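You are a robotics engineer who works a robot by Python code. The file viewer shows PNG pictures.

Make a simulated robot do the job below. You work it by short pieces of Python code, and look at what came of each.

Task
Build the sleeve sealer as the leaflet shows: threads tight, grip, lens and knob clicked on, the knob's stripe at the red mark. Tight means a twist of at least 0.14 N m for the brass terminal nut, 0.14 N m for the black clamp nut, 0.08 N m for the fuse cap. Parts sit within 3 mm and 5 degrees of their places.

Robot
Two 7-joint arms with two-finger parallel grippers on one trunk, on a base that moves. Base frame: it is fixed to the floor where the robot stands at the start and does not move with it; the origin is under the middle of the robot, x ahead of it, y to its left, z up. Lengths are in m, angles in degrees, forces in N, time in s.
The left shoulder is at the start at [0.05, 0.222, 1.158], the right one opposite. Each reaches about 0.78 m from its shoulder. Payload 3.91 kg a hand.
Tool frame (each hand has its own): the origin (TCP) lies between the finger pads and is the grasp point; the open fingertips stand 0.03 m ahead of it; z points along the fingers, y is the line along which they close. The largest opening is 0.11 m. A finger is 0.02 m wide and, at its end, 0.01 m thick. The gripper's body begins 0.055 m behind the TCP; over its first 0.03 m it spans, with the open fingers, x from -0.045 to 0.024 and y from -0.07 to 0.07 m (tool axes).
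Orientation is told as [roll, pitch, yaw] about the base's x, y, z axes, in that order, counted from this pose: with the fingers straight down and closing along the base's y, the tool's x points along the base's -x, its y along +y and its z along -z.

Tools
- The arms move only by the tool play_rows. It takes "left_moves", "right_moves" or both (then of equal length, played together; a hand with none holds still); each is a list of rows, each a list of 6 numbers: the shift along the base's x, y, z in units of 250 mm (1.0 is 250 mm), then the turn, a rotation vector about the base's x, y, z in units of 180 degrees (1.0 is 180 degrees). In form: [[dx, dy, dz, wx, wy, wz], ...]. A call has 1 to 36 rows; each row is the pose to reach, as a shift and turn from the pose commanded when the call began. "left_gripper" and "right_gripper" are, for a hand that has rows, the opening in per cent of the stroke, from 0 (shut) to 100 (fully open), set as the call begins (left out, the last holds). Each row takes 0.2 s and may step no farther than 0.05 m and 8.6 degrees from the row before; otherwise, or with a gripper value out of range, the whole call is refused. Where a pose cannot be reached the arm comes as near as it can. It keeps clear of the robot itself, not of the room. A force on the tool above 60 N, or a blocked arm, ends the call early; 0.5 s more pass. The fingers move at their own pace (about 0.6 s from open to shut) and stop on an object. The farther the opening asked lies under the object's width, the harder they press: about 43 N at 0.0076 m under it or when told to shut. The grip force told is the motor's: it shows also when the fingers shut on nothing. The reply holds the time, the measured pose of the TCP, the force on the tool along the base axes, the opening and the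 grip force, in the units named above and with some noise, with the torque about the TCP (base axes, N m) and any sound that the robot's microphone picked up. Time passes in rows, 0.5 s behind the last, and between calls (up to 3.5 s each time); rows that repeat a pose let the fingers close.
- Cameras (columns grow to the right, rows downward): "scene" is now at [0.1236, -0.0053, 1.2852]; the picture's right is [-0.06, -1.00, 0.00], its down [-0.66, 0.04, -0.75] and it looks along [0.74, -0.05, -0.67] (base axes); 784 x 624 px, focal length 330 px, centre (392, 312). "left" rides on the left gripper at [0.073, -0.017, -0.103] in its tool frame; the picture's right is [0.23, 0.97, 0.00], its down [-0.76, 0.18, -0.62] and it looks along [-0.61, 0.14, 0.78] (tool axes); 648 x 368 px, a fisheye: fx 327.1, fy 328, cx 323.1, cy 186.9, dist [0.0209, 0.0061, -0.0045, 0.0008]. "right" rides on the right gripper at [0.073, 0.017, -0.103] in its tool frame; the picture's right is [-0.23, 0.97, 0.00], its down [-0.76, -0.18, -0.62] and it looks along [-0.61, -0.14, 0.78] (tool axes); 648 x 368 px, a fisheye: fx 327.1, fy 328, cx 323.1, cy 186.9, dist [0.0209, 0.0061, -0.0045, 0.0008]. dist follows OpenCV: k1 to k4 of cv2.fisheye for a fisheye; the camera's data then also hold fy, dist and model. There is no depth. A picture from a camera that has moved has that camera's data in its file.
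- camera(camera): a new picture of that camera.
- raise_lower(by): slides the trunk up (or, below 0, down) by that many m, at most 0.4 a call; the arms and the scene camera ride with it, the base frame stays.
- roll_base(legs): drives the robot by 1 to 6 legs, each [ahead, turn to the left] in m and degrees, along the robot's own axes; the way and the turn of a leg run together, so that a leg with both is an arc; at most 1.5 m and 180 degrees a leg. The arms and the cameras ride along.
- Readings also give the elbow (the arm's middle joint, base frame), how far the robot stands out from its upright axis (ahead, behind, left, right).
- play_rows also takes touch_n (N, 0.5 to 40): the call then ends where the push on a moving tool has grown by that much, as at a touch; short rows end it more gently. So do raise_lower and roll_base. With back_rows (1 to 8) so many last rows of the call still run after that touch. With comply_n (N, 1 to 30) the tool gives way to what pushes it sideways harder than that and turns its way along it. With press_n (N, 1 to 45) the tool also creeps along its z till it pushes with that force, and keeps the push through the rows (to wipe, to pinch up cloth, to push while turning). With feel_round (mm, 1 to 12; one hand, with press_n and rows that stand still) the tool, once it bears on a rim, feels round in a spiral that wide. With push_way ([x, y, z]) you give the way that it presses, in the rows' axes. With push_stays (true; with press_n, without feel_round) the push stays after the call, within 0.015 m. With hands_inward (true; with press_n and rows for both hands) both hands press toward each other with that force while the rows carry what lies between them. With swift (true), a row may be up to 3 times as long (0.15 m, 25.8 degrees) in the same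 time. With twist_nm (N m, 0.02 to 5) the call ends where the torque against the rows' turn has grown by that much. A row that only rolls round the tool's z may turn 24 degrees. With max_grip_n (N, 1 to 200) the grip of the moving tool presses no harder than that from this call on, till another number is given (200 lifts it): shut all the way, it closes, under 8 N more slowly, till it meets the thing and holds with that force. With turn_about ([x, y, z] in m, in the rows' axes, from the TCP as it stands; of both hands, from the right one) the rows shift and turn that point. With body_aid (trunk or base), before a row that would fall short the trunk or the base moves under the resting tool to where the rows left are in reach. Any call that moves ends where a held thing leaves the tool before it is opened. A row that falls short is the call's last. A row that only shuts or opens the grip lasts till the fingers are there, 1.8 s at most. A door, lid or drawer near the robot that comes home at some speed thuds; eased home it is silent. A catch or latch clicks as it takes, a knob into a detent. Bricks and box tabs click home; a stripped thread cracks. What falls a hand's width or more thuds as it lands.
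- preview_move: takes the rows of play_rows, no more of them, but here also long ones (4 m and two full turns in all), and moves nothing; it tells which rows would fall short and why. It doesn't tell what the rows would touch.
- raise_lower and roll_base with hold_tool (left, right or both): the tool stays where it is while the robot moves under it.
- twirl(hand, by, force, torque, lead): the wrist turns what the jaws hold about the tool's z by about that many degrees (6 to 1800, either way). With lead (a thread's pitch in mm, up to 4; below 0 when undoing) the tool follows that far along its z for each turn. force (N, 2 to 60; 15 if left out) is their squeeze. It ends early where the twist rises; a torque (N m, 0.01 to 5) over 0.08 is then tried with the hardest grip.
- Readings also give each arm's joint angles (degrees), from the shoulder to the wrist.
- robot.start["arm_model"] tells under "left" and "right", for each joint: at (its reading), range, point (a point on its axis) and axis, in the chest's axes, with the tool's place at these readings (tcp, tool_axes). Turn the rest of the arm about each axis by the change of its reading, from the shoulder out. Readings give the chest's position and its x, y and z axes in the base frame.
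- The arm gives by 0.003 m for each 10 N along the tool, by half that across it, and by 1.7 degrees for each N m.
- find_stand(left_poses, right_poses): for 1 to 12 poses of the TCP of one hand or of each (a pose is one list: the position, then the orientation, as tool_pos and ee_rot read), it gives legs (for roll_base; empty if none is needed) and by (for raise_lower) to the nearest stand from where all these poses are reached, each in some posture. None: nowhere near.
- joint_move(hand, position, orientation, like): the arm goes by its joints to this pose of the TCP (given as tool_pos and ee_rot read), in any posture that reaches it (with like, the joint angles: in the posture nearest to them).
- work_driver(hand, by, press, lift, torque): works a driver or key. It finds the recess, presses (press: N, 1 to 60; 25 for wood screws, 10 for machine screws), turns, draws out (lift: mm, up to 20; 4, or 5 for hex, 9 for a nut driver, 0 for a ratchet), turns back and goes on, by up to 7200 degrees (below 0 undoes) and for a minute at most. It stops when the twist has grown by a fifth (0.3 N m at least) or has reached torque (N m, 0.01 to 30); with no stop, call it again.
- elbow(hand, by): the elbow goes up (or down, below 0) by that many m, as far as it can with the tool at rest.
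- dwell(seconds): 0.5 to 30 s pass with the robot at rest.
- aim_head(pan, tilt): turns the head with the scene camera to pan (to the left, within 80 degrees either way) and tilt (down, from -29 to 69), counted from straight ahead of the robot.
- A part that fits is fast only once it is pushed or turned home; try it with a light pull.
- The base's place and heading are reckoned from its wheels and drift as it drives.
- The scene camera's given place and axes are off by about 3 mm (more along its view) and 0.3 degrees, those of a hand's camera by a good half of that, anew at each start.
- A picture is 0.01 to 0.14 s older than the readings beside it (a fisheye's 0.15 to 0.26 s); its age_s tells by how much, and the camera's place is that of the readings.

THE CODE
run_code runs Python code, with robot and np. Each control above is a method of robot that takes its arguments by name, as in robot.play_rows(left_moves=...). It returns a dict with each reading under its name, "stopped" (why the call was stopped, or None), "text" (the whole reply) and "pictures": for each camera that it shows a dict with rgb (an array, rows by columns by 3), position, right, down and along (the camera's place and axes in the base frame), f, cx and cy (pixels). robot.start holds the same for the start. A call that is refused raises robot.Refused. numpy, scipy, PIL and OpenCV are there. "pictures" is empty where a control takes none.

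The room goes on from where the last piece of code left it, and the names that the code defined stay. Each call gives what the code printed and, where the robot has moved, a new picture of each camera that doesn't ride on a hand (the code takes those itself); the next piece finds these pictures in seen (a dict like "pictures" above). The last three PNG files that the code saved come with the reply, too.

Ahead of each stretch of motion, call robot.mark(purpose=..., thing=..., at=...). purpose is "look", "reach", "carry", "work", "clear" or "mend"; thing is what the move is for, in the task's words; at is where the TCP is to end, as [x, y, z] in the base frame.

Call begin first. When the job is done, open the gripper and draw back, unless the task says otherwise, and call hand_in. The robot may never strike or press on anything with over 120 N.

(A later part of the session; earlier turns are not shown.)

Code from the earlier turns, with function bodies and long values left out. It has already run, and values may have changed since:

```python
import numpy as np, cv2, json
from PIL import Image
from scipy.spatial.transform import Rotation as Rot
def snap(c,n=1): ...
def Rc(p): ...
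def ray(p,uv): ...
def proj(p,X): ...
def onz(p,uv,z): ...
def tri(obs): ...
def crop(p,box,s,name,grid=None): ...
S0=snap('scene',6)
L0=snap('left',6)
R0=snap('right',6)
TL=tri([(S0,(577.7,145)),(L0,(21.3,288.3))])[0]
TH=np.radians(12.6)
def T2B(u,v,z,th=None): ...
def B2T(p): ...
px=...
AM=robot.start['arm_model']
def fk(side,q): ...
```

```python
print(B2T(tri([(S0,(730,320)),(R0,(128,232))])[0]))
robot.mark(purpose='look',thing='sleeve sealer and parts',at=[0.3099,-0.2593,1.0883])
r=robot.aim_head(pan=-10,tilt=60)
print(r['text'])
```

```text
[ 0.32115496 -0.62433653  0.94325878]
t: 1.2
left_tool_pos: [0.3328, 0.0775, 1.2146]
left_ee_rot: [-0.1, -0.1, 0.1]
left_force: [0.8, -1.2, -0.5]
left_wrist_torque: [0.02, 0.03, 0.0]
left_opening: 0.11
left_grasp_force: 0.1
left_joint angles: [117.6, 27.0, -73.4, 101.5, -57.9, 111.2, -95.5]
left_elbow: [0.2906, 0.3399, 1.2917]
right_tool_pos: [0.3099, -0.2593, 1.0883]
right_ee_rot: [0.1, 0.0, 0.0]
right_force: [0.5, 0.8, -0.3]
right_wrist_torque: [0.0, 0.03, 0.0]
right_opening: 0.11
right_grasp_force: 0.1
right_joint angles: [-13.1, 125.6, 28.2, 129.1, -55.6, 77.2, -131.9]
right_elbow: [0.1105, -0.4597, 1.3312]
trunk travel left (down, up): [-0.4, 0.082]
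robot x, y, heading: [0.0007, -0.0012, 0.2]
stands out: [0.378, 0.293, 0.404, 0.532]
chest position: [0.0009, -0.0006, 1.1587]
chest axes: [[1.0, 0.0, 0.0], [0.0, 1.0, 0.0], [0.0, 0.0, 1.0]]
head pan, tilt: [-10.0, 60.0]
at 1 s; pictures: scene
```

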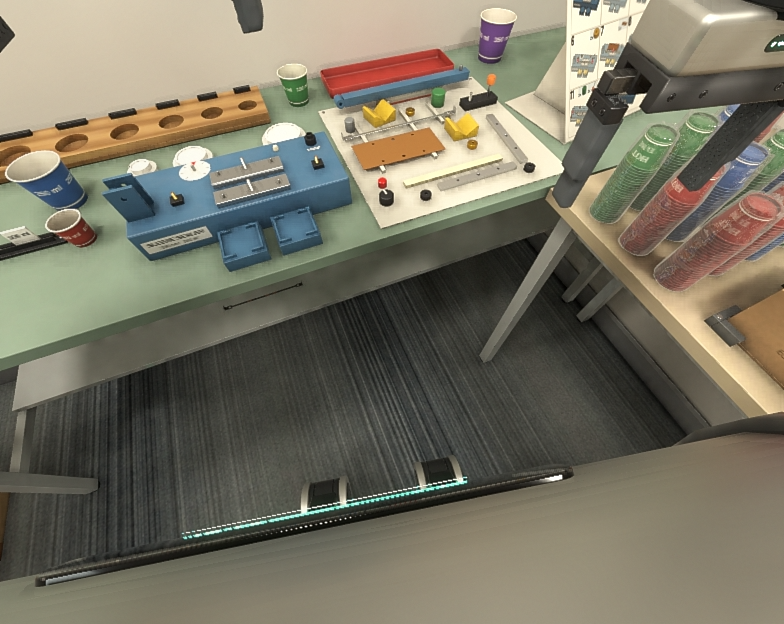

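```python
S1=snap('scene',4)
print({k:v for k,v in S1.items() if k!='rgb'})
crop(S1,(160,250,560,560),3,'a.png',20)
for z in [0,0.1,0.2,0.3]:
    print(z,onz(S1,(325,480),z).round(3),onz(S1,(440,459),z).round(3),onz(S1,(325,508),z).round(3),onz(S1,(183,537),z).round(3),onz(S1,(467,480),z).round(3))
for z in [1.0,1.1,1.15,1.2]:
    print(z,onz(S1,(300,525),z).round(3))
X,e=tri([(S1,(226,307)),(R0,(552,106))]);print(B2T(X),e)
X,e=tri([(S1,(760,205)),(R0,(86,182))]);print('stack',B2T(X),e)
X,e=tri([(S1,(750,153)),(R0,(97,248))]);print('stack',B2T(X),e)
```

```text
{'position': array([ 0.1056, -0.0116,  1.261 ]), 'right': array([-0.174 , -0.9847,  0.    ]), 'down': array([-0.8529,  0.1507, -0.4999]), 'along': array([ 0.4923, -0.087 , -0.8661]), 'f': 329.7, 'cx': 392.0, 'cy': 312.0, 'age_s': 0.03}
0 [0.21  0.202 0.   ] [ 0.206 -0.201  0.   ] [0.128 0.208 0.   ] [0.127 0.657 0.   ] [ 0.126 -0.275  0.   ]
0.1 [0.202 0.185 0.1  ] [ 0.198 -0.186  0.1  ] [0.126 0.191 0.1  ] [0.125 0.604 0.1  ] [ 0.124 -0.254  0.1  ]
0.2 [0.194 0.168 0.2  ] [ 0.19  -0.171  0.2  ] [0.124 0.173 0.2  ] [0.124 0.551 0.2  ] [ 0.123 -0.233  0.2  ]
0.3 [0.185 0.151 0.3  ] [ 0.182 -0.156  0.3  ] [0.123 0.156 0.3  ] [0.122 0.498 0.3  ] [ 0.121 -0.212  0.3  ]
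1.0 [0.103 0.051 1.   ]
1.1 [0.104 0.027 1.1  ]
1.15 [0.105 0.015 1.15 ]
1.2 [0.105 0.003 1.2  ]
[0.84613992 0.26519921 0.29635816] [array([0.5, 0.9]), array([0.4, 0.9])]
stack [ 0.22317736 -0.57629188  0.97282647] [array([-4. , -1.1]), array([-3.3, -1.6])]
stack [ 0.29379682 -0.63812773  0.98254706] [array([-1.3, -0.8]), array([-1.2, -1. ])]
at 1 s; pictures: a.png
```

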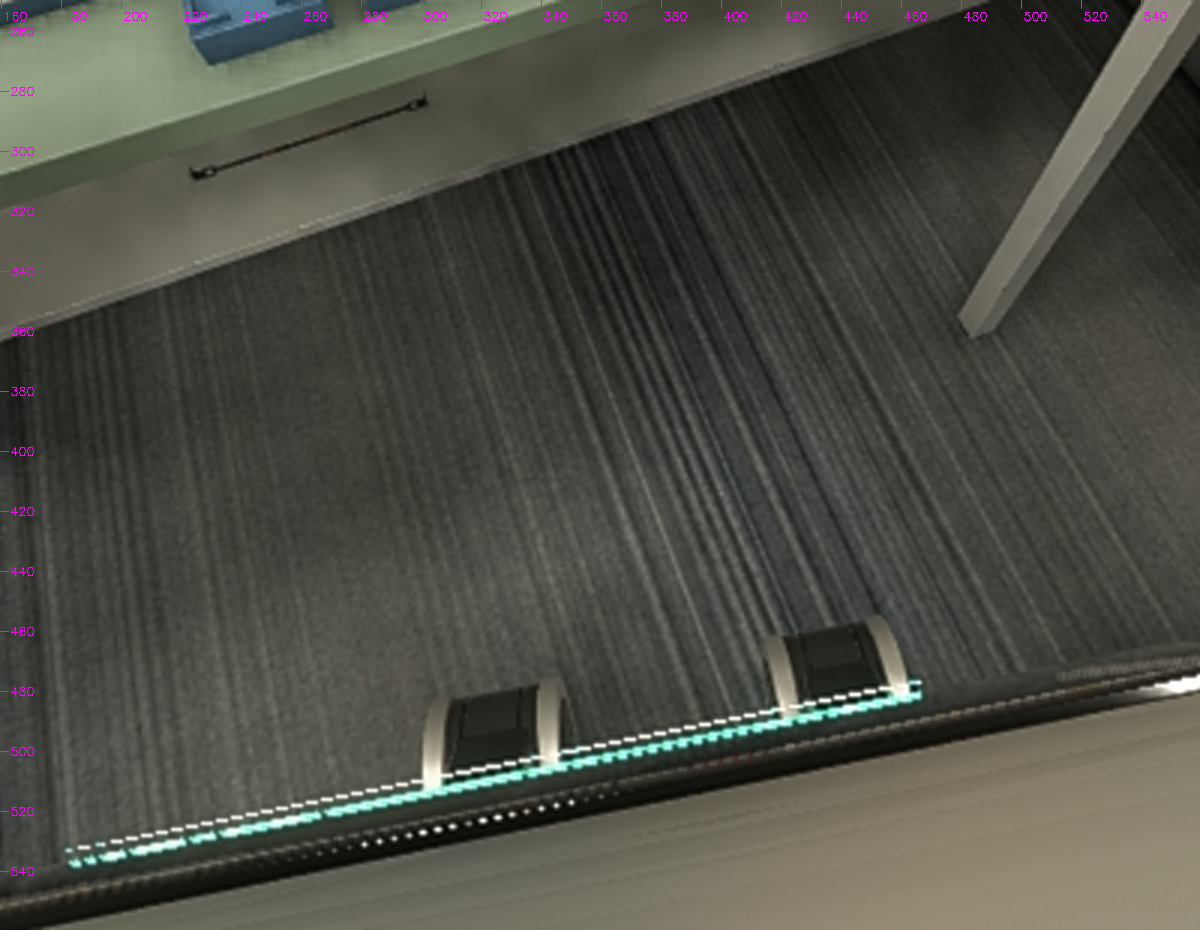

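```python
robot.mark(purpose='reach',thing='sleeve sealer parts on the mat',at=list(T2B(0.61,-0.293,1.088)))
r=robot.roll_base(legs=[[0.30,12.4]])
print(r['text'])
```

```text
t: 3.5
left_tool_pos: [0.6034, 0.1801, 1.2144]
left_ee_rot: [-0.1, 0.0, 12.5]
left_force: [0.2, -0.3, 0.6]
left_wrist_torque: [0.01, 0.0, -0.02]
left_opening: 0.11
left_grasp_force: 0.1
left_joint angles: [117.6, 27.0, -73.4, 101.5, -57.9, 111.2, -95.5]
left_elbow: [0.5081, 0.4253, 1.29]
right_tool_pos: [0.6548, -0.154, 1.0876]
right_ee_rot: [-0.1, 0.1, 12.6]
right_force: [0.7, 0.9, -0.4]
right_wrist_torque: [-0.02, 0.05, -0.01]
right_opening: 0.11
right_grasp_force: 0.1
right_joint angles: [-13.1, 125.6, 28.2, 129.1, -55.6, 77.2, -131.9]
right_elbow: [0.5001, -0.3917, 1.3306]
trunk travel left (down, up): [-0.4, 0.082]
robot x, y, heading: [0.2987, 0.0298, 12.6]
stands out: [0.378, 0.293, 0.404, 0.532]
chest position: [0.2958, 0.0308, 1.1588]
chest axes: [[0.9764, 0.2157, -0.0003], [-0.2157, 0.9764, -0.0001], [0.0002, 0.0002, 1.0]]
head pan, tilt: [-10.0, 60.0]
at 4 s; pictures: scene
```

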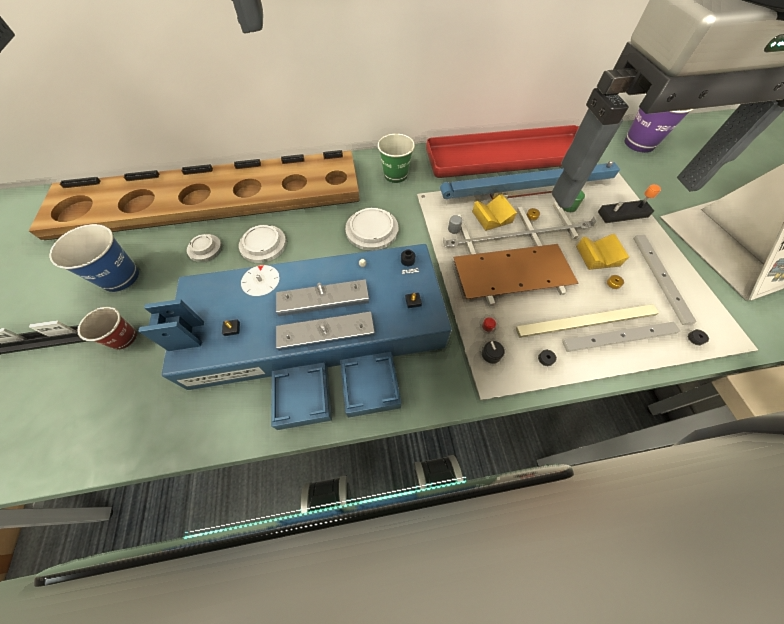

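```python
S2=snap('scene',8); L2=snap('left',8); R2=snap('right',8)
crop(S2,(410,150,760,410),4,'a.png',20)
crop(S2,(130,230,460,440),5,'b.png',20)
im=np.vstack([L2['rgb'],R2['rgb']]); Image.fromarray(cv2.resize(im,None,fx=2,fy=2,interpolation=cv2.INTER_CUBIC)).save('c.png')
```

```text
at 4 s; pictures: a.png, b.png, c.png
```

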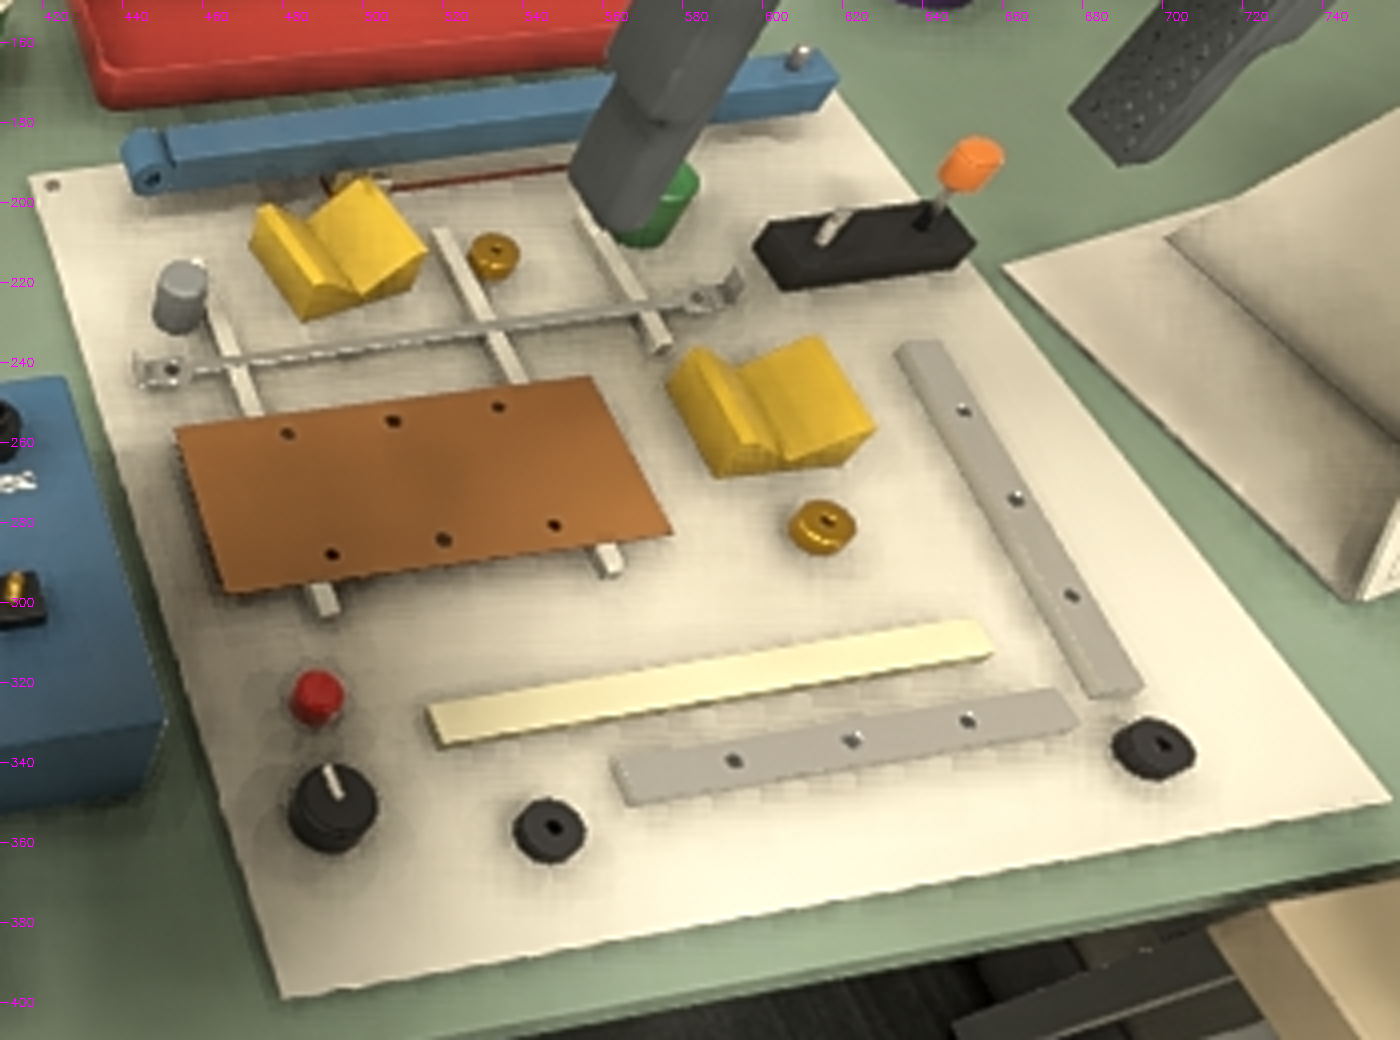

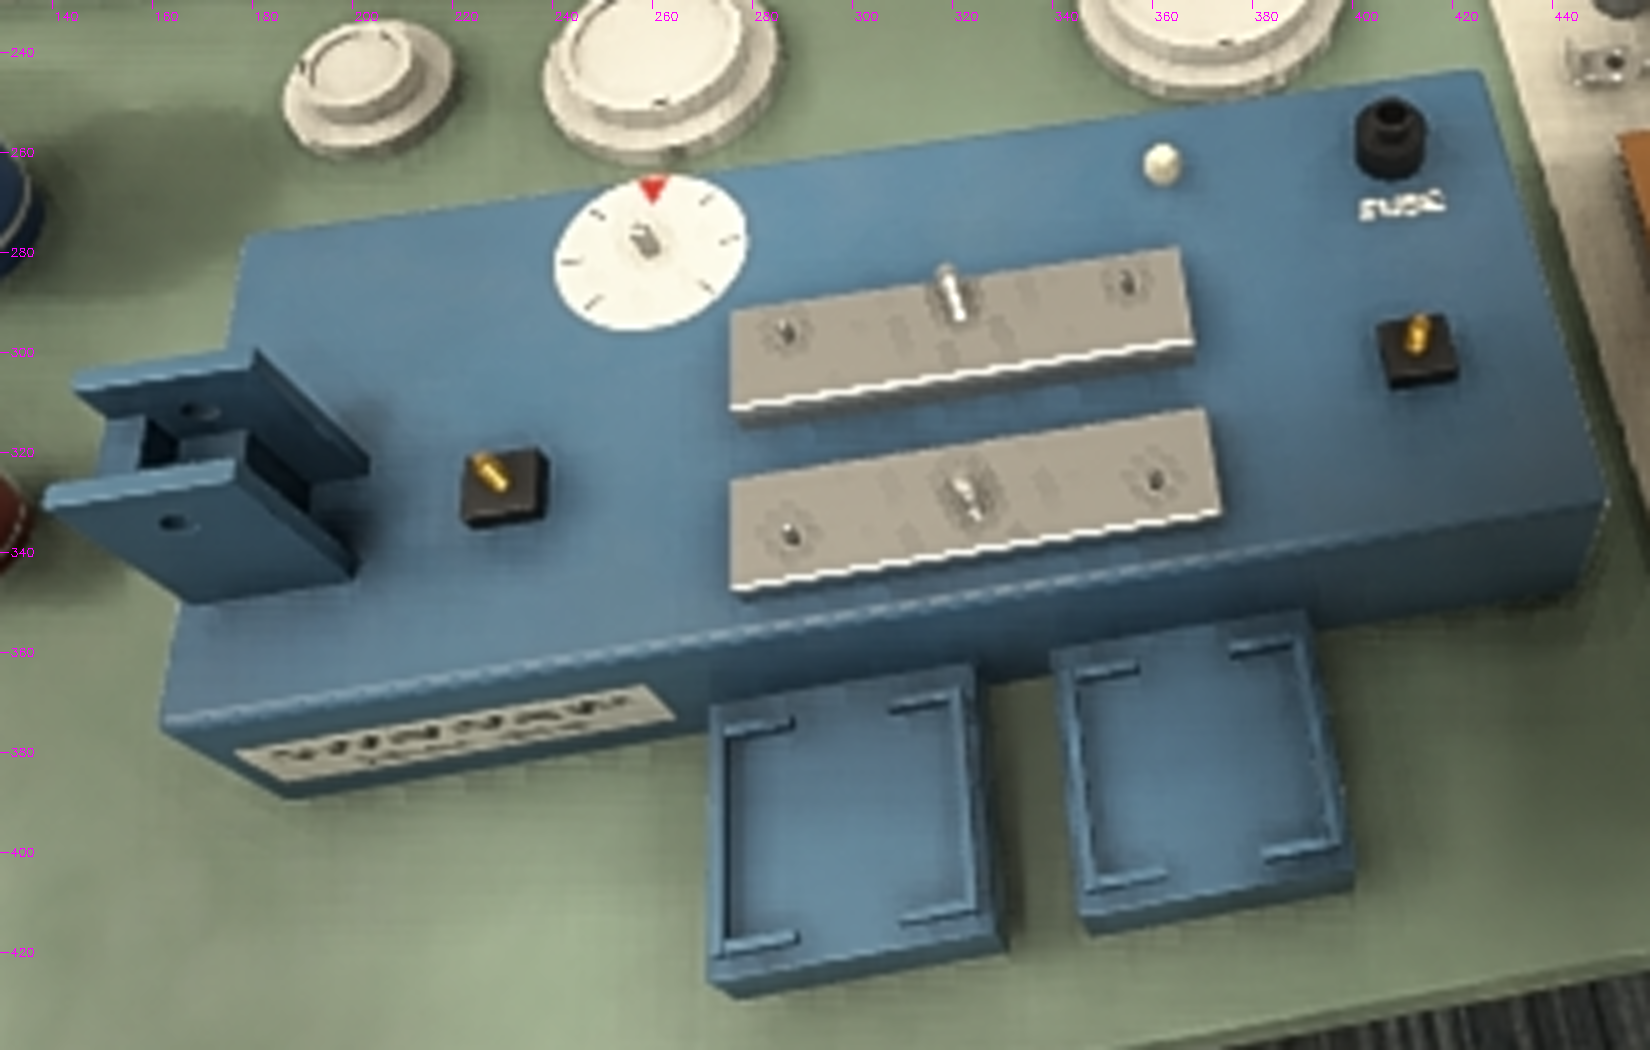

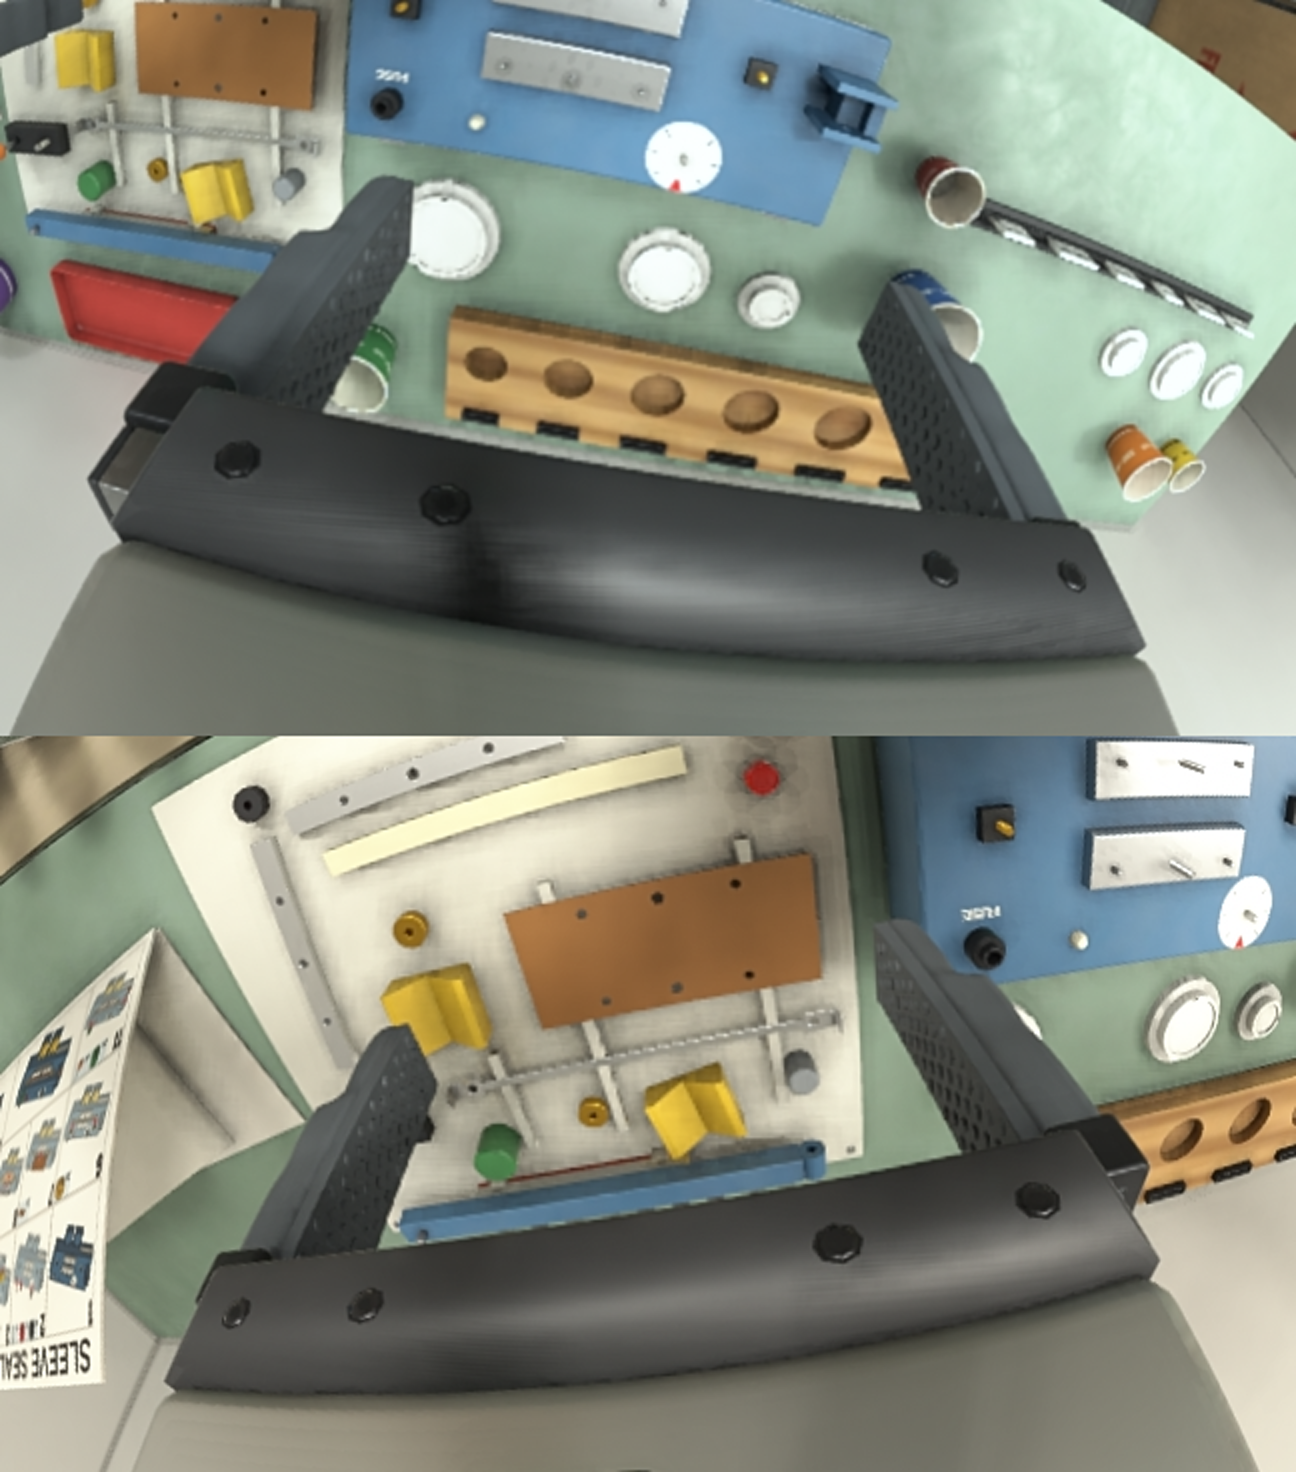

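```python
from scipy.spatial.transform import Slerp
from scipy.interpolate import CubicSpline
RZ=Rot.from_euler('z',TH).as_matrix(); RD=np.diag([-1.,1,-1])
def RT(yaw=0,pitch=0,roll=0):
    "tool orientation in table axes; pitch>0 leans the fingers forward"
    return Rot.from_euler('xyz',[roll,-pitch,yaw],degrees=True).as_matrix()@RD
ST={'r':r}
def pose(h,r=None):
    r=r or ST['r']
    return RZ.T@np.array(r[h+'_tool_pos']), RZ.T@Rot.from_euler('xyz',r[h+'_ee_rot'],degrees=True).as_matrix()@RD
def eul(R): 
    e=Rot.from_matrix(R@RD).as_euler('xyz',degrees=True); return np.array([e[2],-e[1],e[0]])
def toT(p):
    q=dict(p)
    for k in ['position','right','down','along']: q[k]=RZ.T@np.array(p[k])
    return q
def snapT(c,n=6):
    p=toT(snap(c,n)); p['cam']=c
    if c!='scene': p['tool']=pose(c)
    return p
def show(r=None,hs=('right',)):
    r=r or ST['r']
    for h in hs:
        p,R=pose(h,r)
        print(h,'t',r['t'],'T',p.round(4),'ypr',eul(R).round(1),'F',(RZ.T@np.array(r[h+'_force'])).round(1),'M',(RZ.T@np.array(r[h+'_wrist_torque'])).round(3),'open',r[h+'_opening'],'grip',r[h+'_grasp_force'],'q',r[h+'_joint angles'],'elb',B2T(r[h+'_elbow']).round(2))
    if r['stopped']: print('STOPPED:',r['stopped'])
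    keys=set(k for k in robot.start.keys())
    for l in r['text'].split('\n'):
        if l.split(':')[0] not in keys: print('  >',l)
def dense(p0,R0_,wps,rad=0.04):
    "polyline with rounded corners; wps: list of (p,R) ; returns dense positions and rotations"
    P=[np.array(p0,float)]+[np.array(w[0],float) for w in wps]
    Rs=[R0_]
    for w in wps: Rs.append(Rs[-1] if w[1] is None else w[1])
    sl=Slerp(np.arange(len(P)),Rot.from_matrix(np.array(Rs)))
    P=np.array(P); L=np.linalg.norm(np.diff(P,axis=0),axis=1)
    s=np.linspace(0,len(P)-1,400*(len(P)-1)+1)
    X=np.stack([np.interp(s,np.arange(len(P)),P[:,k]) for k in range(3)],1)
    for i in range(1,len(P)-1):
        d=min(rad,0.45*L[i-1],0.45*L[i])
        if d<1e-4: continue
        a=i-d/L[i-1]; b=i+d/L[i]
        A=P[i]+(P[i-1]-P[i])*d/L[i-1]; B=P[i]+(P[i+1]-P[i])*d/L[i]
        m=(s>=a)&(s<=b); t=np.where(s[m]<i,0.5*(s[m]-a)/(i-a),0.5+0.5*(s[m]-i)/(b-i))[:,None]
        X[m]=(1-t)**2*A+2*t*(1-t)*P[i]+t**2*B
    return X,sl(s)
def plan(h,wps,step=0.04,ang=7.5,n=None,rad=0.04,ease=True):
    p0,R0_=pose(h)
    X,Rs=dense(p0,R0_,wps,rad)
    dl=np.linalg.norm(np.diff(X,axis=0),axis=1); da=np.degrees((Rs[1:]*Rs[:-1].inv()).magnitude())
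    c=np.r_[0,np.cumsum(np.maximum(np.maximum(dl/step,da/ang),1e-9))]
    N=max(1,int(np.ceil(c[-1]+(1.3 if ease and c[-1]>1 else 0)-1e-6))) if n is None else n
    w=np.ones(N)
    if ease and N>=3: w[0]=0.6; w[-1]=0.4; w[-2]=0.8 if N>3 else 1
    cs=np.cumsum(w)/w.sum()*c[-1]
    idx=np.clip(np.searchsorted(c,cs),0,len(c)-1); idx[-1]=len(c)-1
    rows=[]
    for i in idx:
        d=RZ@(X[i]-p0)/0.25; wv=RZ@(Rs[int(i)]*Rot.from_matrix(R0_).inv()).as_rotvec()/np.pi
        rows.append([float(x) for x in np.r_[d,wv]])
    return rows
def go(h,wps,grip=None,step=0.04,ang=7.5,rad=0.04,hold=0,ease=True,quiet=False,**kw):
    rows=plan(h,wps,step,ang,None,rad,ease); rows+= [rows[-1]]*hold
    a={h+'_moves':rows}
    if grip is not None: a[h+'_gripper']=float(np.clip(grip/0.11*100,0,100))
    r=robot.play_rows(**a,**kw); ST['r']=r
    if not quiet: show(r,(h,))
    return r
def prev(h,wps,**k):
    rows=plan(h,wps,**k); r=robot.preview_move(**{h+'_moves':rows}); print(len(rows),'rows:',r['text'][:900])
def mark(purpose,thing,at): robot.mark(purpose=purpose,thing=thing,at=[float(x) for x in RZ@np.array(at)])
S2,L2,R2=toT(S2),toT(L2),toT(R2); S0T,L0T,R0T,S1T=toT(S0),toT(L0),toT(R0),toT(S1)
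BL=tri([(S2,(750,299.5)),(R2,(78.5,96))]); TL=tri([(S0T,(577.7,145)),(R2,(52,323))]); print(BL,TL)
BL=BL[0];TL=TL[0]; TR=onz(S0T,(702,124),TL[2]); print(TR)
ex=(TR-TL)/np.linalg.norm(TR-TL); ey=(TL-BL)/np.linalg.norm(TL-BL); nL=np.cross(ex,ey); print(ex,ey,nL,ex@ey)
CAMR=np.array([0.073,0.017,-0.103]); CAML=np.array([0.073,-0.017,-0.103])
print(pose('right')[1].T@(R2['position']-pose('right')[0]), pose('right')[1].T@Rc(R2))
print(pose('left')[1].T@(L2['position']-pose('left')[0]), pose('left')[1].T@Rc(L2))
show(hs=('left','right'))
```

```text
(array([ 0.57735807, -0.65092111,  0.81736665]), [array([-2.8, -0.6]), array([-2. , -0.6])]) (array([ 0.72142367, -0.60756196,  1.08835166]), [array([-0.2,  0.4]), array([-0.3,  0.6])])
[ 0.79011418 -1.0307374   1.08835166]
[ 0.16022449 -0.9870806   0.        ] [0.46480564 0.13989165 0.87429174] [-0.86299641 -0.14008295  0.4812147 ] -0.0636110840208748
[ 0.07387014  0.016704   -0.10200054] [[-0.22950066 -0.75881715 -0.60952931]
 [ 0.97330733 -0.17989761 -0.14251207]
 [-0.00151226 -0.62596596  0.77984892]]
[ 0.07123128 -0.01747011 -0.10166966] [[ 0.22663511 -0.76252308 -0.60596624]
 [ 0.97397885  0.17659164  0.14205841]
 [-0.00131424 -0.62239372  0.78270322]]
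left t 3.5 T [0.6282 0.0441 1.2144] ypr [-0.1 -0.  -0.1] F [ 0.1 -0.3  0.6] M [ 0.01  -0.002 -0.02 ] open 0.11 grip 0.1 q [117.6, 27.0, -73.4, 101.5, -57.9, 111.2, -95.5] elb [0.59 0.3  1.29]
right t 3.5 T [ 0.6054 -0.2931  1.0876] ypr [-0.  -0.1 -0.1] F [ 0.9  0.7 -0.4] M [-0.009  0.053 -0.01 ] open 0.11 grip 0.1 q [-13.1, 125.6, 28.2, 129.1, -55.6, 77.2, -131.9] elb [ 0.4  -0.49  1.33]
at 4 s; pictures: none, as the robot has not moved
```

```python
rr=robot.camera(camera='right'); print(rr.keys())
pp=np.array([robot.camera(camera='right')['pictures']['right']['position'] for i in range(8)]); print(pp.std(0))
RCAM={'right':pose('right')[1].T@Rc(R2),'left':pose('left')[1].T@Rc(L2)}
CAMP={'right':CAMR,'left':CAML}
def vcam(h,p,R):
    q=dict(R2); M=R@RCAM[h]; q.update(position=p+R@CAMP[h],right=M[:,0],down=M[:,1],along=M[:,2]); return q
BL=np.array([0.572,-0.635,0.827]); ex=np.array([0.16,-0.987,0]); ey=TL-BL; ey-=ex*(ey@ex); Hh=np.linalg.norm(ey); ey/=Hh; nL=np.cross(ex,ey); Ww=0.43
def leafpose(a,b,d,yaw,pitch):
    R=RT(yaw,pitch); view=R@np.array([-np.sin(np.radians(22)),-0.05,np.cos(np.radians(22))])
    c=BL+ex*a*Ww+ey*b*Hh-view*d
    return c-R@CAMR,R
def sim(p,R):
    im=R2['rgb'].copy()//2; q=vcam('right',p,R)
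    for a in np.linspace(0.02,0.98,6):
        pts=proj(q,[BL+ex*a*Ww+ey*b*Hh for b in np.linspace(0.02,0.88,20)]); cv2.polylines(im,[pts.astype(np.int32)],False,(255,255,0))
    for b in np.linspace(0.02,0.88,4):
        pts=proj(q,[BL+ex*a*Ww+ey*b*Hh for a in np.linspace(0.02,0.98,20)]); cv2.polylines(im,[pts.astype(np.int32)],False,(255,255,0))
    tips=[p+R@np.array([0,s*0.06,0.03]) for s in (-1,1)]
    print('tcp',p.round(3),'cam',q['position'].round(3),'tip clear',[round((t-BL)@nL,3) for t in tips],'wrist dist',np.linalg.norm(p-R[:,2]*0.19-np.array([0.345,-0.256,1.158])).round(3))
    return im
c1=leafpose(0.30,0.47,0.33,0,35); c2=leafpose(0.70,0.55,0.30,-8,35); c3=leafpose(0.3,0.6,0.22,0,35); c4=leafpose(0.3,0.25,0.22,0,35)
Image.fromarray(np.vstack([np.hstack([sim(*c1),sim(*c2)]),np.hstack([sim(*c3),sim(*c4)])])).save('a.png')
prev('right',[c1]); prev('right',[c1,c2])
```

```text
dict_keys(['stopped', 'text', 'taken', 'pictures'])
[0. 0. 0.]
tcp [ 0.505 -0.751  1.087] cam [ 0.386 -0.734  1.13 ] tip clear [np.float64(0.185), np.float64(0.168)] wrist dist 0.505
tcp [ 0.571 -0.902  1.092] cam [ 0.456 -0.869  1.134] tip clear [np.float64(0.16), np.float64(0.129)] wrist dist 0.648
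tcp [ 0.617 -0.754  1.061] cam [ 0.498 -0.737  1.104] tip clear [np.float64(0.077), np.float64(0.06)] wrist dist 0.527
tcp [ 0.564 -0.762  0.97 ] cam [ 0.446 -0.745  1.012] tip clear [np.float64(0.077), np.float64(0.06)] wrist dist 0.519
14 rows: right hand would fall short: row 7, 8, 9, 10, 11, 12, 13, 14 (row 7: joint 7 at its end (1 is at the shoulder); short by 0.008 m and 1.0 degrees; another posture of the arm reaches the last pose; with body_aid the robot looks for a place from which the rows are in reach)
18 rows: right hand would fall short: row 7, 8, 9, 10, 11, 12, 13, 14, 15, 16, 17, 18 (row 7: joint 7 at its end (1 is at the shoulder); short by 0.014 m and 1.0 degrees; no clear posture reaches the last pose from here; with body_aid the robot looks for a place from which the rows are in reach)
at 4 s; pictures: scene, a.png
```

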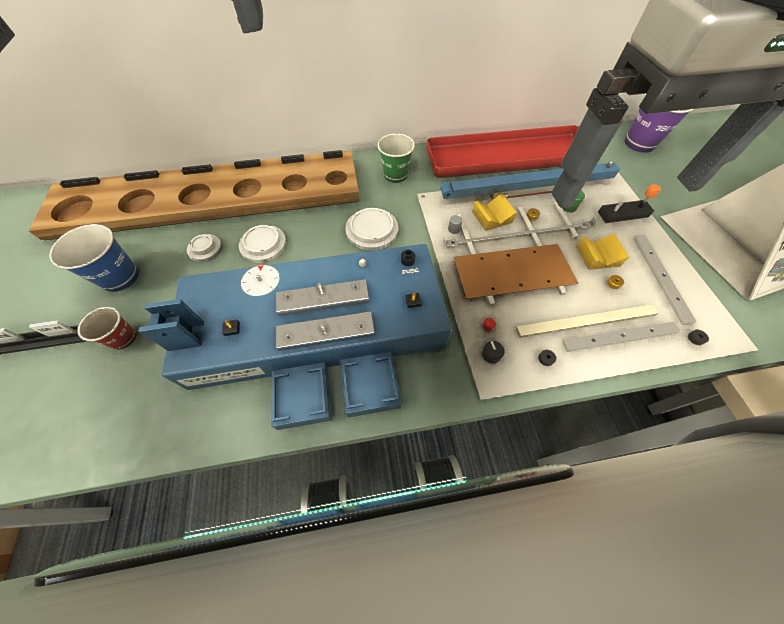

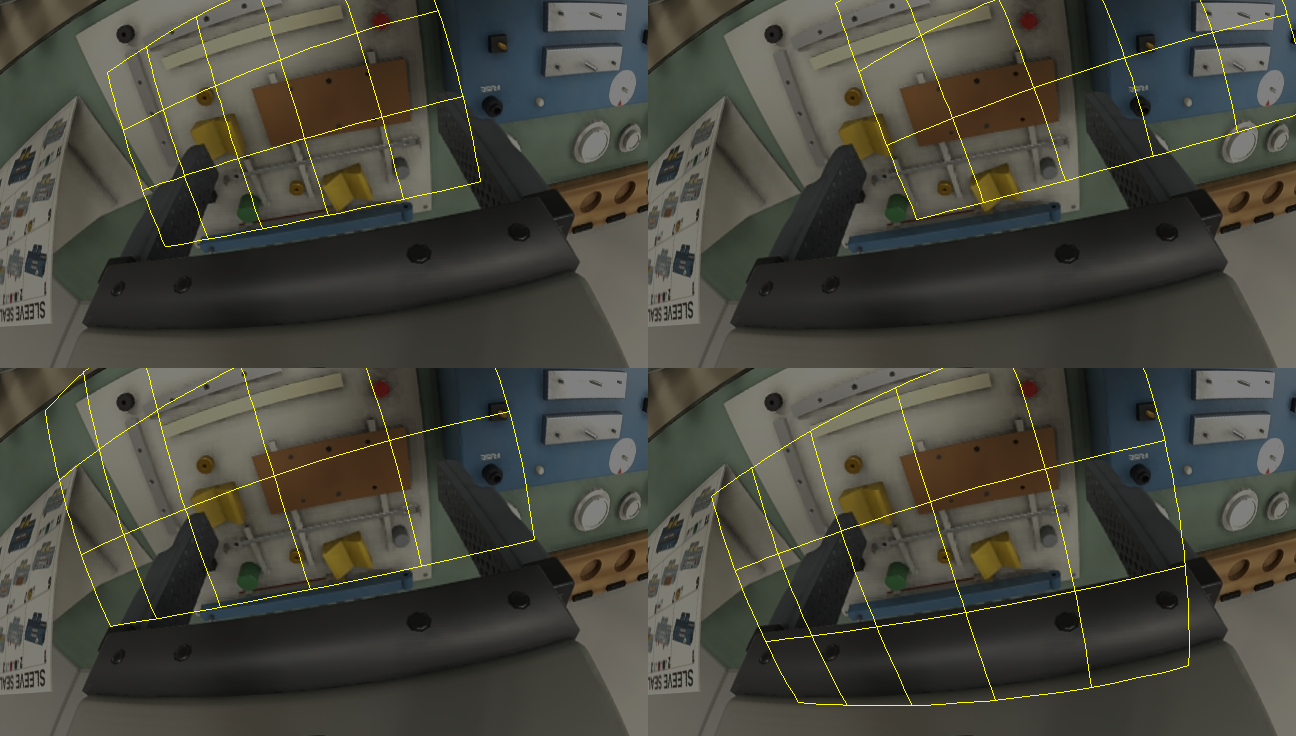

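```python
c1=leafpose(0.30,0.45,0.27,-22,38); c2=leafpose(0.68,0.5,0.27,-35,42); c3=leafpose(0.45,0.42,0.30,-28,38); c4=leafpose(0.7,0.6,0.22,-35,45)
Image.fromarray(np.vstack([np.hstack([sim(*c1),sim(*c2)]),np.hstack([sim(*c3),sim(*c4)])])).save('a.png')
prev('right',[c1]); prev('right',[c1,c2]); prev('right',[c3]); prev('right',[c3,c4])
```

```text
tcp [ 0.554 -0.712  1.043] cam [ 0.448 -0.651  1.08 ] tip clear [np.float64(0.136), np.float64(0.082)] wrist dist 0.426
tcp [ 0.594 -0.846  1.048] cam [ 0.503 -0.761  1.076] tip clear [np.float64(0.134), np.float64(0.062)] wrist dist 0.538
tcp [ 0.542 -0.752  1.051] cam [ 0.444 -0.681  1.087] tip clear [np.float64(0.161), np.float64(0.098)] wrist dist 0.453
tcp [ 0.643 -0.878  1.049] cam [ 0.551 -0.792  1.07 ] tip clear [np.float64(0.097), np.float64(0.025)] wrist dist 0.577
12 rows: right hand would fall short: row 9, 10, 11, 12 (row 9: joint 7 at its end (1 is at the shoulder); short by 0.011 m and 1.0 degrees; another posture of the arm reaches the last pose; with body_aid the robot looks for a place from which the rows are in reach)
16 rows: right hand would fall short: row 10, 11, 12, 13, 14, 15, 16 (row 10: joint 7 at its end (1 is at the shoulder); short by 0.038 m and 4.0 degrees; another posture of the arm reaches the last pose; with body_aid the robot looks for a place from which the rows are in reach)
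13 rows: right hand would fall short: row 10, 11, 12, 13 (row 10: joint 7 at its end (1 is at the shoulder); short by 0.023 m and 2.0 degrees; another posture of the arm reaches the last pose; with body_aid the robot looks for a place from which the rows are in reach)
17 rows: right hand would fall short: row 10, 11, 12, 13, 14, 15, 16, 17 (row 10: joint 7 at its end (1 is at the shoulder); short by 0.021 m and 2.0 degrees; another posture of the arm reaches the last pose; with body_aid the robot looks for a place from which the rows are in reach)
at 4 s; pictures: scene, a.png
```

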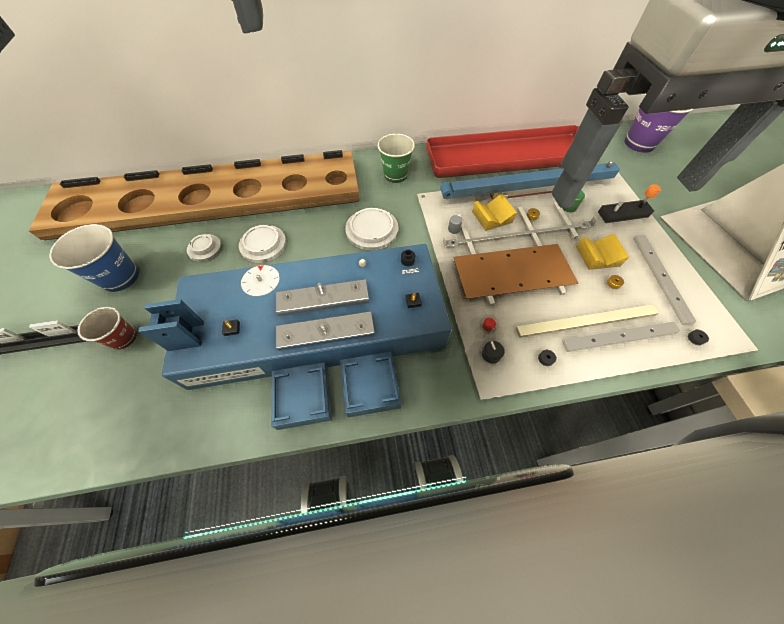

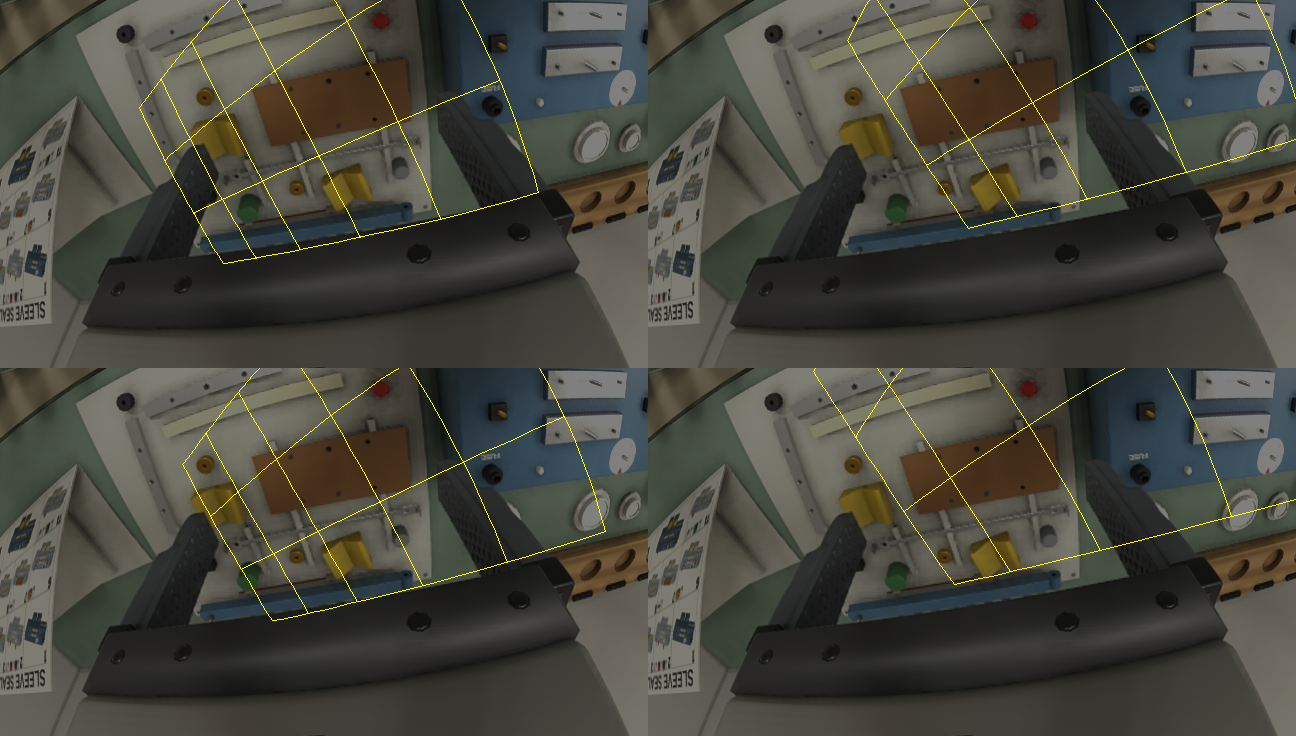

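```python
CH=B2T(ST['r']['chest position']); print(CH)
def ik(h,p,R,q0,it=60):
    q=np.array(q0,float); rg=np.array(AM[h]['range']); pc=np.array(p)-CH
    for i in range(it):
        x,Rr,pts,axs=fk(h,q)
        e=np.r_[pc-x,0.3*Rot.from_matrix(R@Rr.T).as_rotvec()]
        if np.linalg.norm(e)<3e-4: break
        J=np.vstack([np.cross(axs,x-pts).T,0.3*axs.T])
        dq=J.T@np.linalg.solve(J@J.T+1e-4*np.eye(6),e)
        dq*=min(1,0.25/np.abs(dq).max())
        q=np.clip(q+np.degrees(dq),rg[:,0]+4,rg[:,1]-4)
    return q,np.linalg.norm(e),pts+CH
mask=np.ones((368,648),np.uint8)
cv2.fillPoly(mask,[np.array([(80,368),(82,320),(100,258),(125,250),(130,230),(170,180),(190,143),(206,142),(221,180),(190,254),(330,226),(470,207),(436,135),(436,90),(460,90),(500,118),(556,190),(578,215),(582,270),(625,368)])],0)
mask[:4]=0
cells=[(0.02+0.192*(i),0.02+0.287*(2-j)) for j in range(3) for i in range(5)][:13]
def score(p,R):
    q=vcam('right',p,R); out=[]
    for a,b in cells:
        g=np.array([[a+0.192*s,b+0.287*t] for s in (0.08,0.5,0.95) for t in (0.15,0.55,0.97)])
        uv=proj(q,BL+g[:,:1]*ex*Ww+g[:,1:]*ey*Hh); ii=uv.round().astype(int)
        ok=(ii[:,0]>=0)&(ii[:,0]<648)&(ii[:,1]>=0)&(ii[:,1]<368)
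        if not ok.all() or not mask[ii[:,1],ii[:,0]].all(): out.append(0); continue
        A=np.array([(uv[7]-uv[1])/(0.87*0.192*Ww),(uv[5]-uv[3])/(0.82*0.287*Hh)])
        out.append(np.linalg.svd(A)[1].prod()**.5/1000)
    return np.array(out)
HP=np.array([[0,.065,.03],[0,-.065,.03],[.024,.07,-.055],[.024,-.07,-.055],[-.045,.07,-.055],[-.045,-.07,-.055],[.1,.017,-.1],[.073,.05,-.1],[.073,-.02,-.1],[0,0,-.19]])
rng=np.random.default_rng(0); cand=[]
for k in range(14000):
    R=Rot.from_euler('zyz',[rng.uniform(-150,-30),-rng.uniform(15,65),rng.uniform(-50,25)],degrees=True).as_matrix()@RD
    view=R@np.array([-np.sin(np.radians(22)),-0.05,np.cos(np.radians(22))])
    c=BL+ex*rng.uniform(0.1,0.9)*Ww+ey*rng.uniform(0.2,0.7)*Hh-view*rng.uniform(0.2,0.33); p=c-R@CAMR
    W=p+HP@R.T
    if ((W-BL)@nL).min()<0.045 or (W[:,2][W[:,0]<0.48]<1.05).any() or W[:,2].min()<0.9: continue
    if np.linalg.norm(W[-1]-CH-np.array([0.05,-0.222,0]))>0.565: continue
    s=score(p,R)
    if (s>0).sum()>=3: cand.append((p,R,s))
print(len(cand))
Sx=np.array([c[2] for c in cand]); print(Sx.max(0).round(2))
best=[]
top=np.argsort(-np.sqrt(Sx).sum(1))[:400]
for i in top:
    M=np.maximum(Sx,Sx[i]); v=np.sqrt(M[:,1:]).sum(1); j=v.argmax(); best.append((v[j],i,j))
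best.sort(reverse=True)
for v,i,j in best[:5]:
    print(round(v,2),i,j,np.maximum(Sx[i],Sx[j]).round(1))
    for k in (i,j):
        q,e,pts=ik('right',cand[k][0],cand[k][1],[-13,100,10,70,-20,70,-60]); print('  ',cand[k][0].round(3),eul(cand[k][1]).round(0),q.round(0),round(e,4),pts[3].round(2))
```

```text
[ 0.29539499 -0.03446853  1.1588    ]
3056
[1.58 1.68 1.49 1.29 0.9  1.58 1.57 1.55 1.24 0.92 1.41 1.36 1.23]
11.89 2765 2635 [0.  1.4 1.3 1.  0.8 1.6 1.3 1.  0.7 0.6 0.6 1.  0.8]
   [ 0.651 -0.841  1.113] [-153.  -26.   36.] [  3. 102.  -7.  43. -66.  55. -70.] 0.0002 [ 0.36 -0.55  1.22]
   [ 0.567 -0.719  1.006] [-149.  -40.   47.] [ 55. 126. -90. 103. -21.   0. -94.] 0.0 [ 0.21 -0.51  1.25]
11.89 2635 2765 [0.  1.4 1.3 1.  0.8 1.6 1.3 1.  0.7 0.6 0.6 1.  0.8]
   [ 0.567 -0.719  1.006] [-149.  -40.   47.] [ 55. 126. -90. 103. -21.   0. -94.] 0.0 [ 0.21 -0.51  1.25]
   [ 0.651 -0.841  1.113] [-153.  -26.   36.] [  3. 102.  -7.  43. -66.  55. -70.] 0.0002 [ 0.36 -0.55  1.22]
11.88 2766 2938 [0.  1.5 1.3 1.  0.8 1.2 1.2 1.1 0.8 0.6 0.8 0.8 0.7]
   [ 0.618 -0.805  1.043] [-142.  -18.   25.] [ 21. 100. -31.  48. -61.  64. -85.] 0.0 [ 0.35 -0.55  1.21]
   [ 0.628 -0.831  1.104] [-160.  -43.   53.] [ 15. 121. -57.  76. -33.   1. -55.] 0.0003 [ 0.32 -0.52  1.3 ]
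11.83 891 2765 [0.  1.4 1.3 1.  0.8 1.5 1.4 1.  0.7 0.6 0.6 0.9 0.7]
   [ 0.602 -0.736  1.009] [-153.  -22.   29.] [ 20. 122. -61.  86. -42.  24. -66.] 0.0001 [ 0.31 -0.52  1.3 ]
   [ 0.651 -0.841  1.113] [-153.  -26.   36.] [  3. 102.  -7.  43. -66.  55. -70.] 0.0002 [ 0.36 -0.55  1.22]
11.81 1592 519 [0.  1.4 1.2 1.  0.8 1.  1.2 1.1 0.9 0.7 0.8 0.9 0.7]
   [ 0.606 -0.815  1.105] [-147.  -41.   44.] [ 43. 116. -65.  67. -25.  32. -87.] 0.0 [ 0.28 -0.53  1.25]
   [ 0.587 -0.856  1.084] [-133.  -25.   45.] [  42.  104.  -57.   42.  -35.   52. -109.] 0.0001 [ 0.32 -0.55  1.21]
at 4 s; pictures: none, as the robot has not moved
```

```python
A_=cand[2635][:2]; B_=cand[2765][:2]
def leafclear(p0,R0_,wps):
    X,Rs=dense(p0,R0_,wps); m=9;zs=9
    for i in range(0,len(X),10):
        W=X[i]+HP@Rs[i].as_matrix().T; d=W-BL
        a=np.clip(d@ex,0,Ww); b=np.clip(d@ey,0,Hh)
        m=min(m,np.linalg.norm(d-a[:,None]*ex-b[:,None]*ey,axis=1).min())
        s=(W[:,0]<0.47)&(W[:,1]<-0.53)
        if s.any(): zs=min(zs,W[s,2].min())
    return round(m,3),round(zs,3)
sl=Slerp([0,1],Rot.from_matrix(np.array([pose('right')[1],A_[1]])))
print([eul(sl(t).as_matrix()).round(0) for t in (0.25,.5,.75)])
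wA=[((0.55,-0.54,1.09),sl(0.7).as_matrix()),A_]
print(leafclear(*pose('right'),wA), leafclear(*A_,[B_]))
prev('right',wA); prev('right',wA+[B_])
wL=[((0.60,0.36,1.13),RT(0))]
prev('left',wL)
```

```text
[array([-38.,   6.,  19.]), array([-76.,  -2.,  38.]), array([-111.,  -19.,   49.])]
(np.float64(0.052), np.float64(1.011)) (np.float64(0.052), np.float64(1.105))
24 rows: every row is in reach
29 rows: every row is in reach
10 rows: every row is in reach
at 4 s; pictures: scene
```

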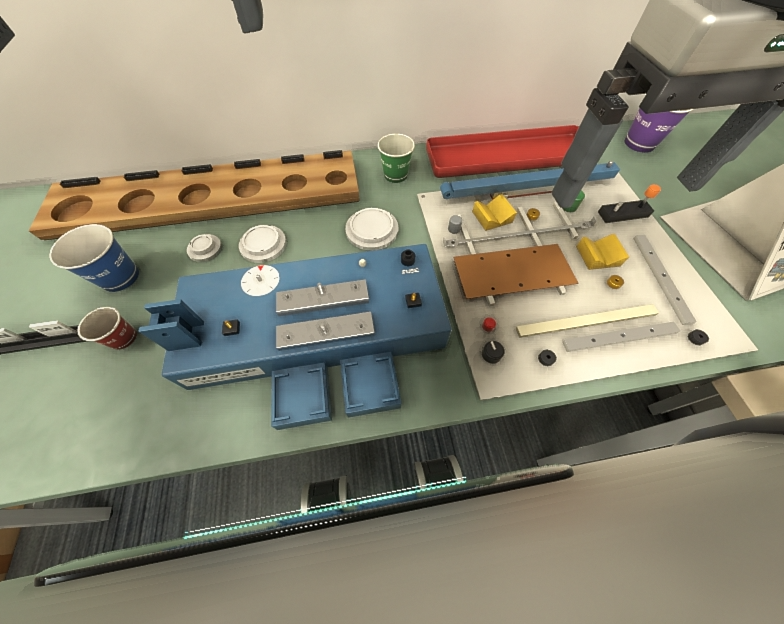

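```python
sl=Slerp([0,1],Rot.from_matrix(np.array([pose('right')[1],B_[1]])))
wB=[((0.56,-0.58,1.13),sl(0.62).as_matrix()),B_]
print(leafclear(*pose('right'),wB))
rR=plan('right',wB); rL=plan('left',wL,n=len(rR))
pv=robot.preview_move(left_moves=rL,right_moves=rR); print(len(rR),pv['text'])
assert 'short' not in pv['text']
mark('look','leaflet',B_[0])
r=robot.play_rows(left_moves=rL,right_moves=rR); ST['r']=r; show(hs=('left','right'))
LB=snapT('right',8)
def rectify(p,org,e1,e2,w,h,s,interp=cv2.INTER_CUBIC):
    "org = top-left, e1 right, e2 down; s px per m"
    a,b=np.meshgrid((np.arange(int(w*s))+.5)/s,(np.arange(int(h*s))+.5)/s)
    uv=proj(p,np.array(org)+a[...,None]*np.array(e1)+b[...,None]*np.array(e2)).astype(np.float32)
    return cv2.remap(p['rgb'],uv[...,0],uv[...,1],interp)
Image.fromarray(rectify(LB,BL+ey*Hh,ex,-ey,Ww+0.01,Hh,4000)).save('a.png')
S3=snapT('scene',8); L3=snapT('left',8)
Image.fromarray(np.vstack([LB['rgb'],L3['rgb']])).save('b.png')
```

```text
(np.float64(0.064), np.float64(1.279))
23 every row is in reach
left t 9.0 T [0.5981 0.3598 1.1306] ypr [-0.1 -0.  -0.1] F [-0.8  0.6 -0.3] M [-0.008  0.012  0.02 ] open 0.11 grip 0.1 q [159.9, 85.2, -128.9, 115.7, -71.0, 115.3, -147.0] elb [0.37 0.48 1.19]
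right t 9.0 T [ 0.6515 -0.8419  1.1119] ypr [-153.2  -25.6   35.5] F [ 0.6 -0.  -0.3] M [ 0.003 -0.031  0.01 ] open 0.11 grip 0.1 q [50.3, 79.7, 0.5, 42.0, -120.8, 75.8, -71.2] elb [ 0.4  -0.55  1.14]
  > left joints allow a turn about the tool's z of: [20.0, -320.0]
  > right joints allow a turn about the tool's z of: [250.0, -100.0]
at 9 s; pictures: scene, a.png, b.png
```

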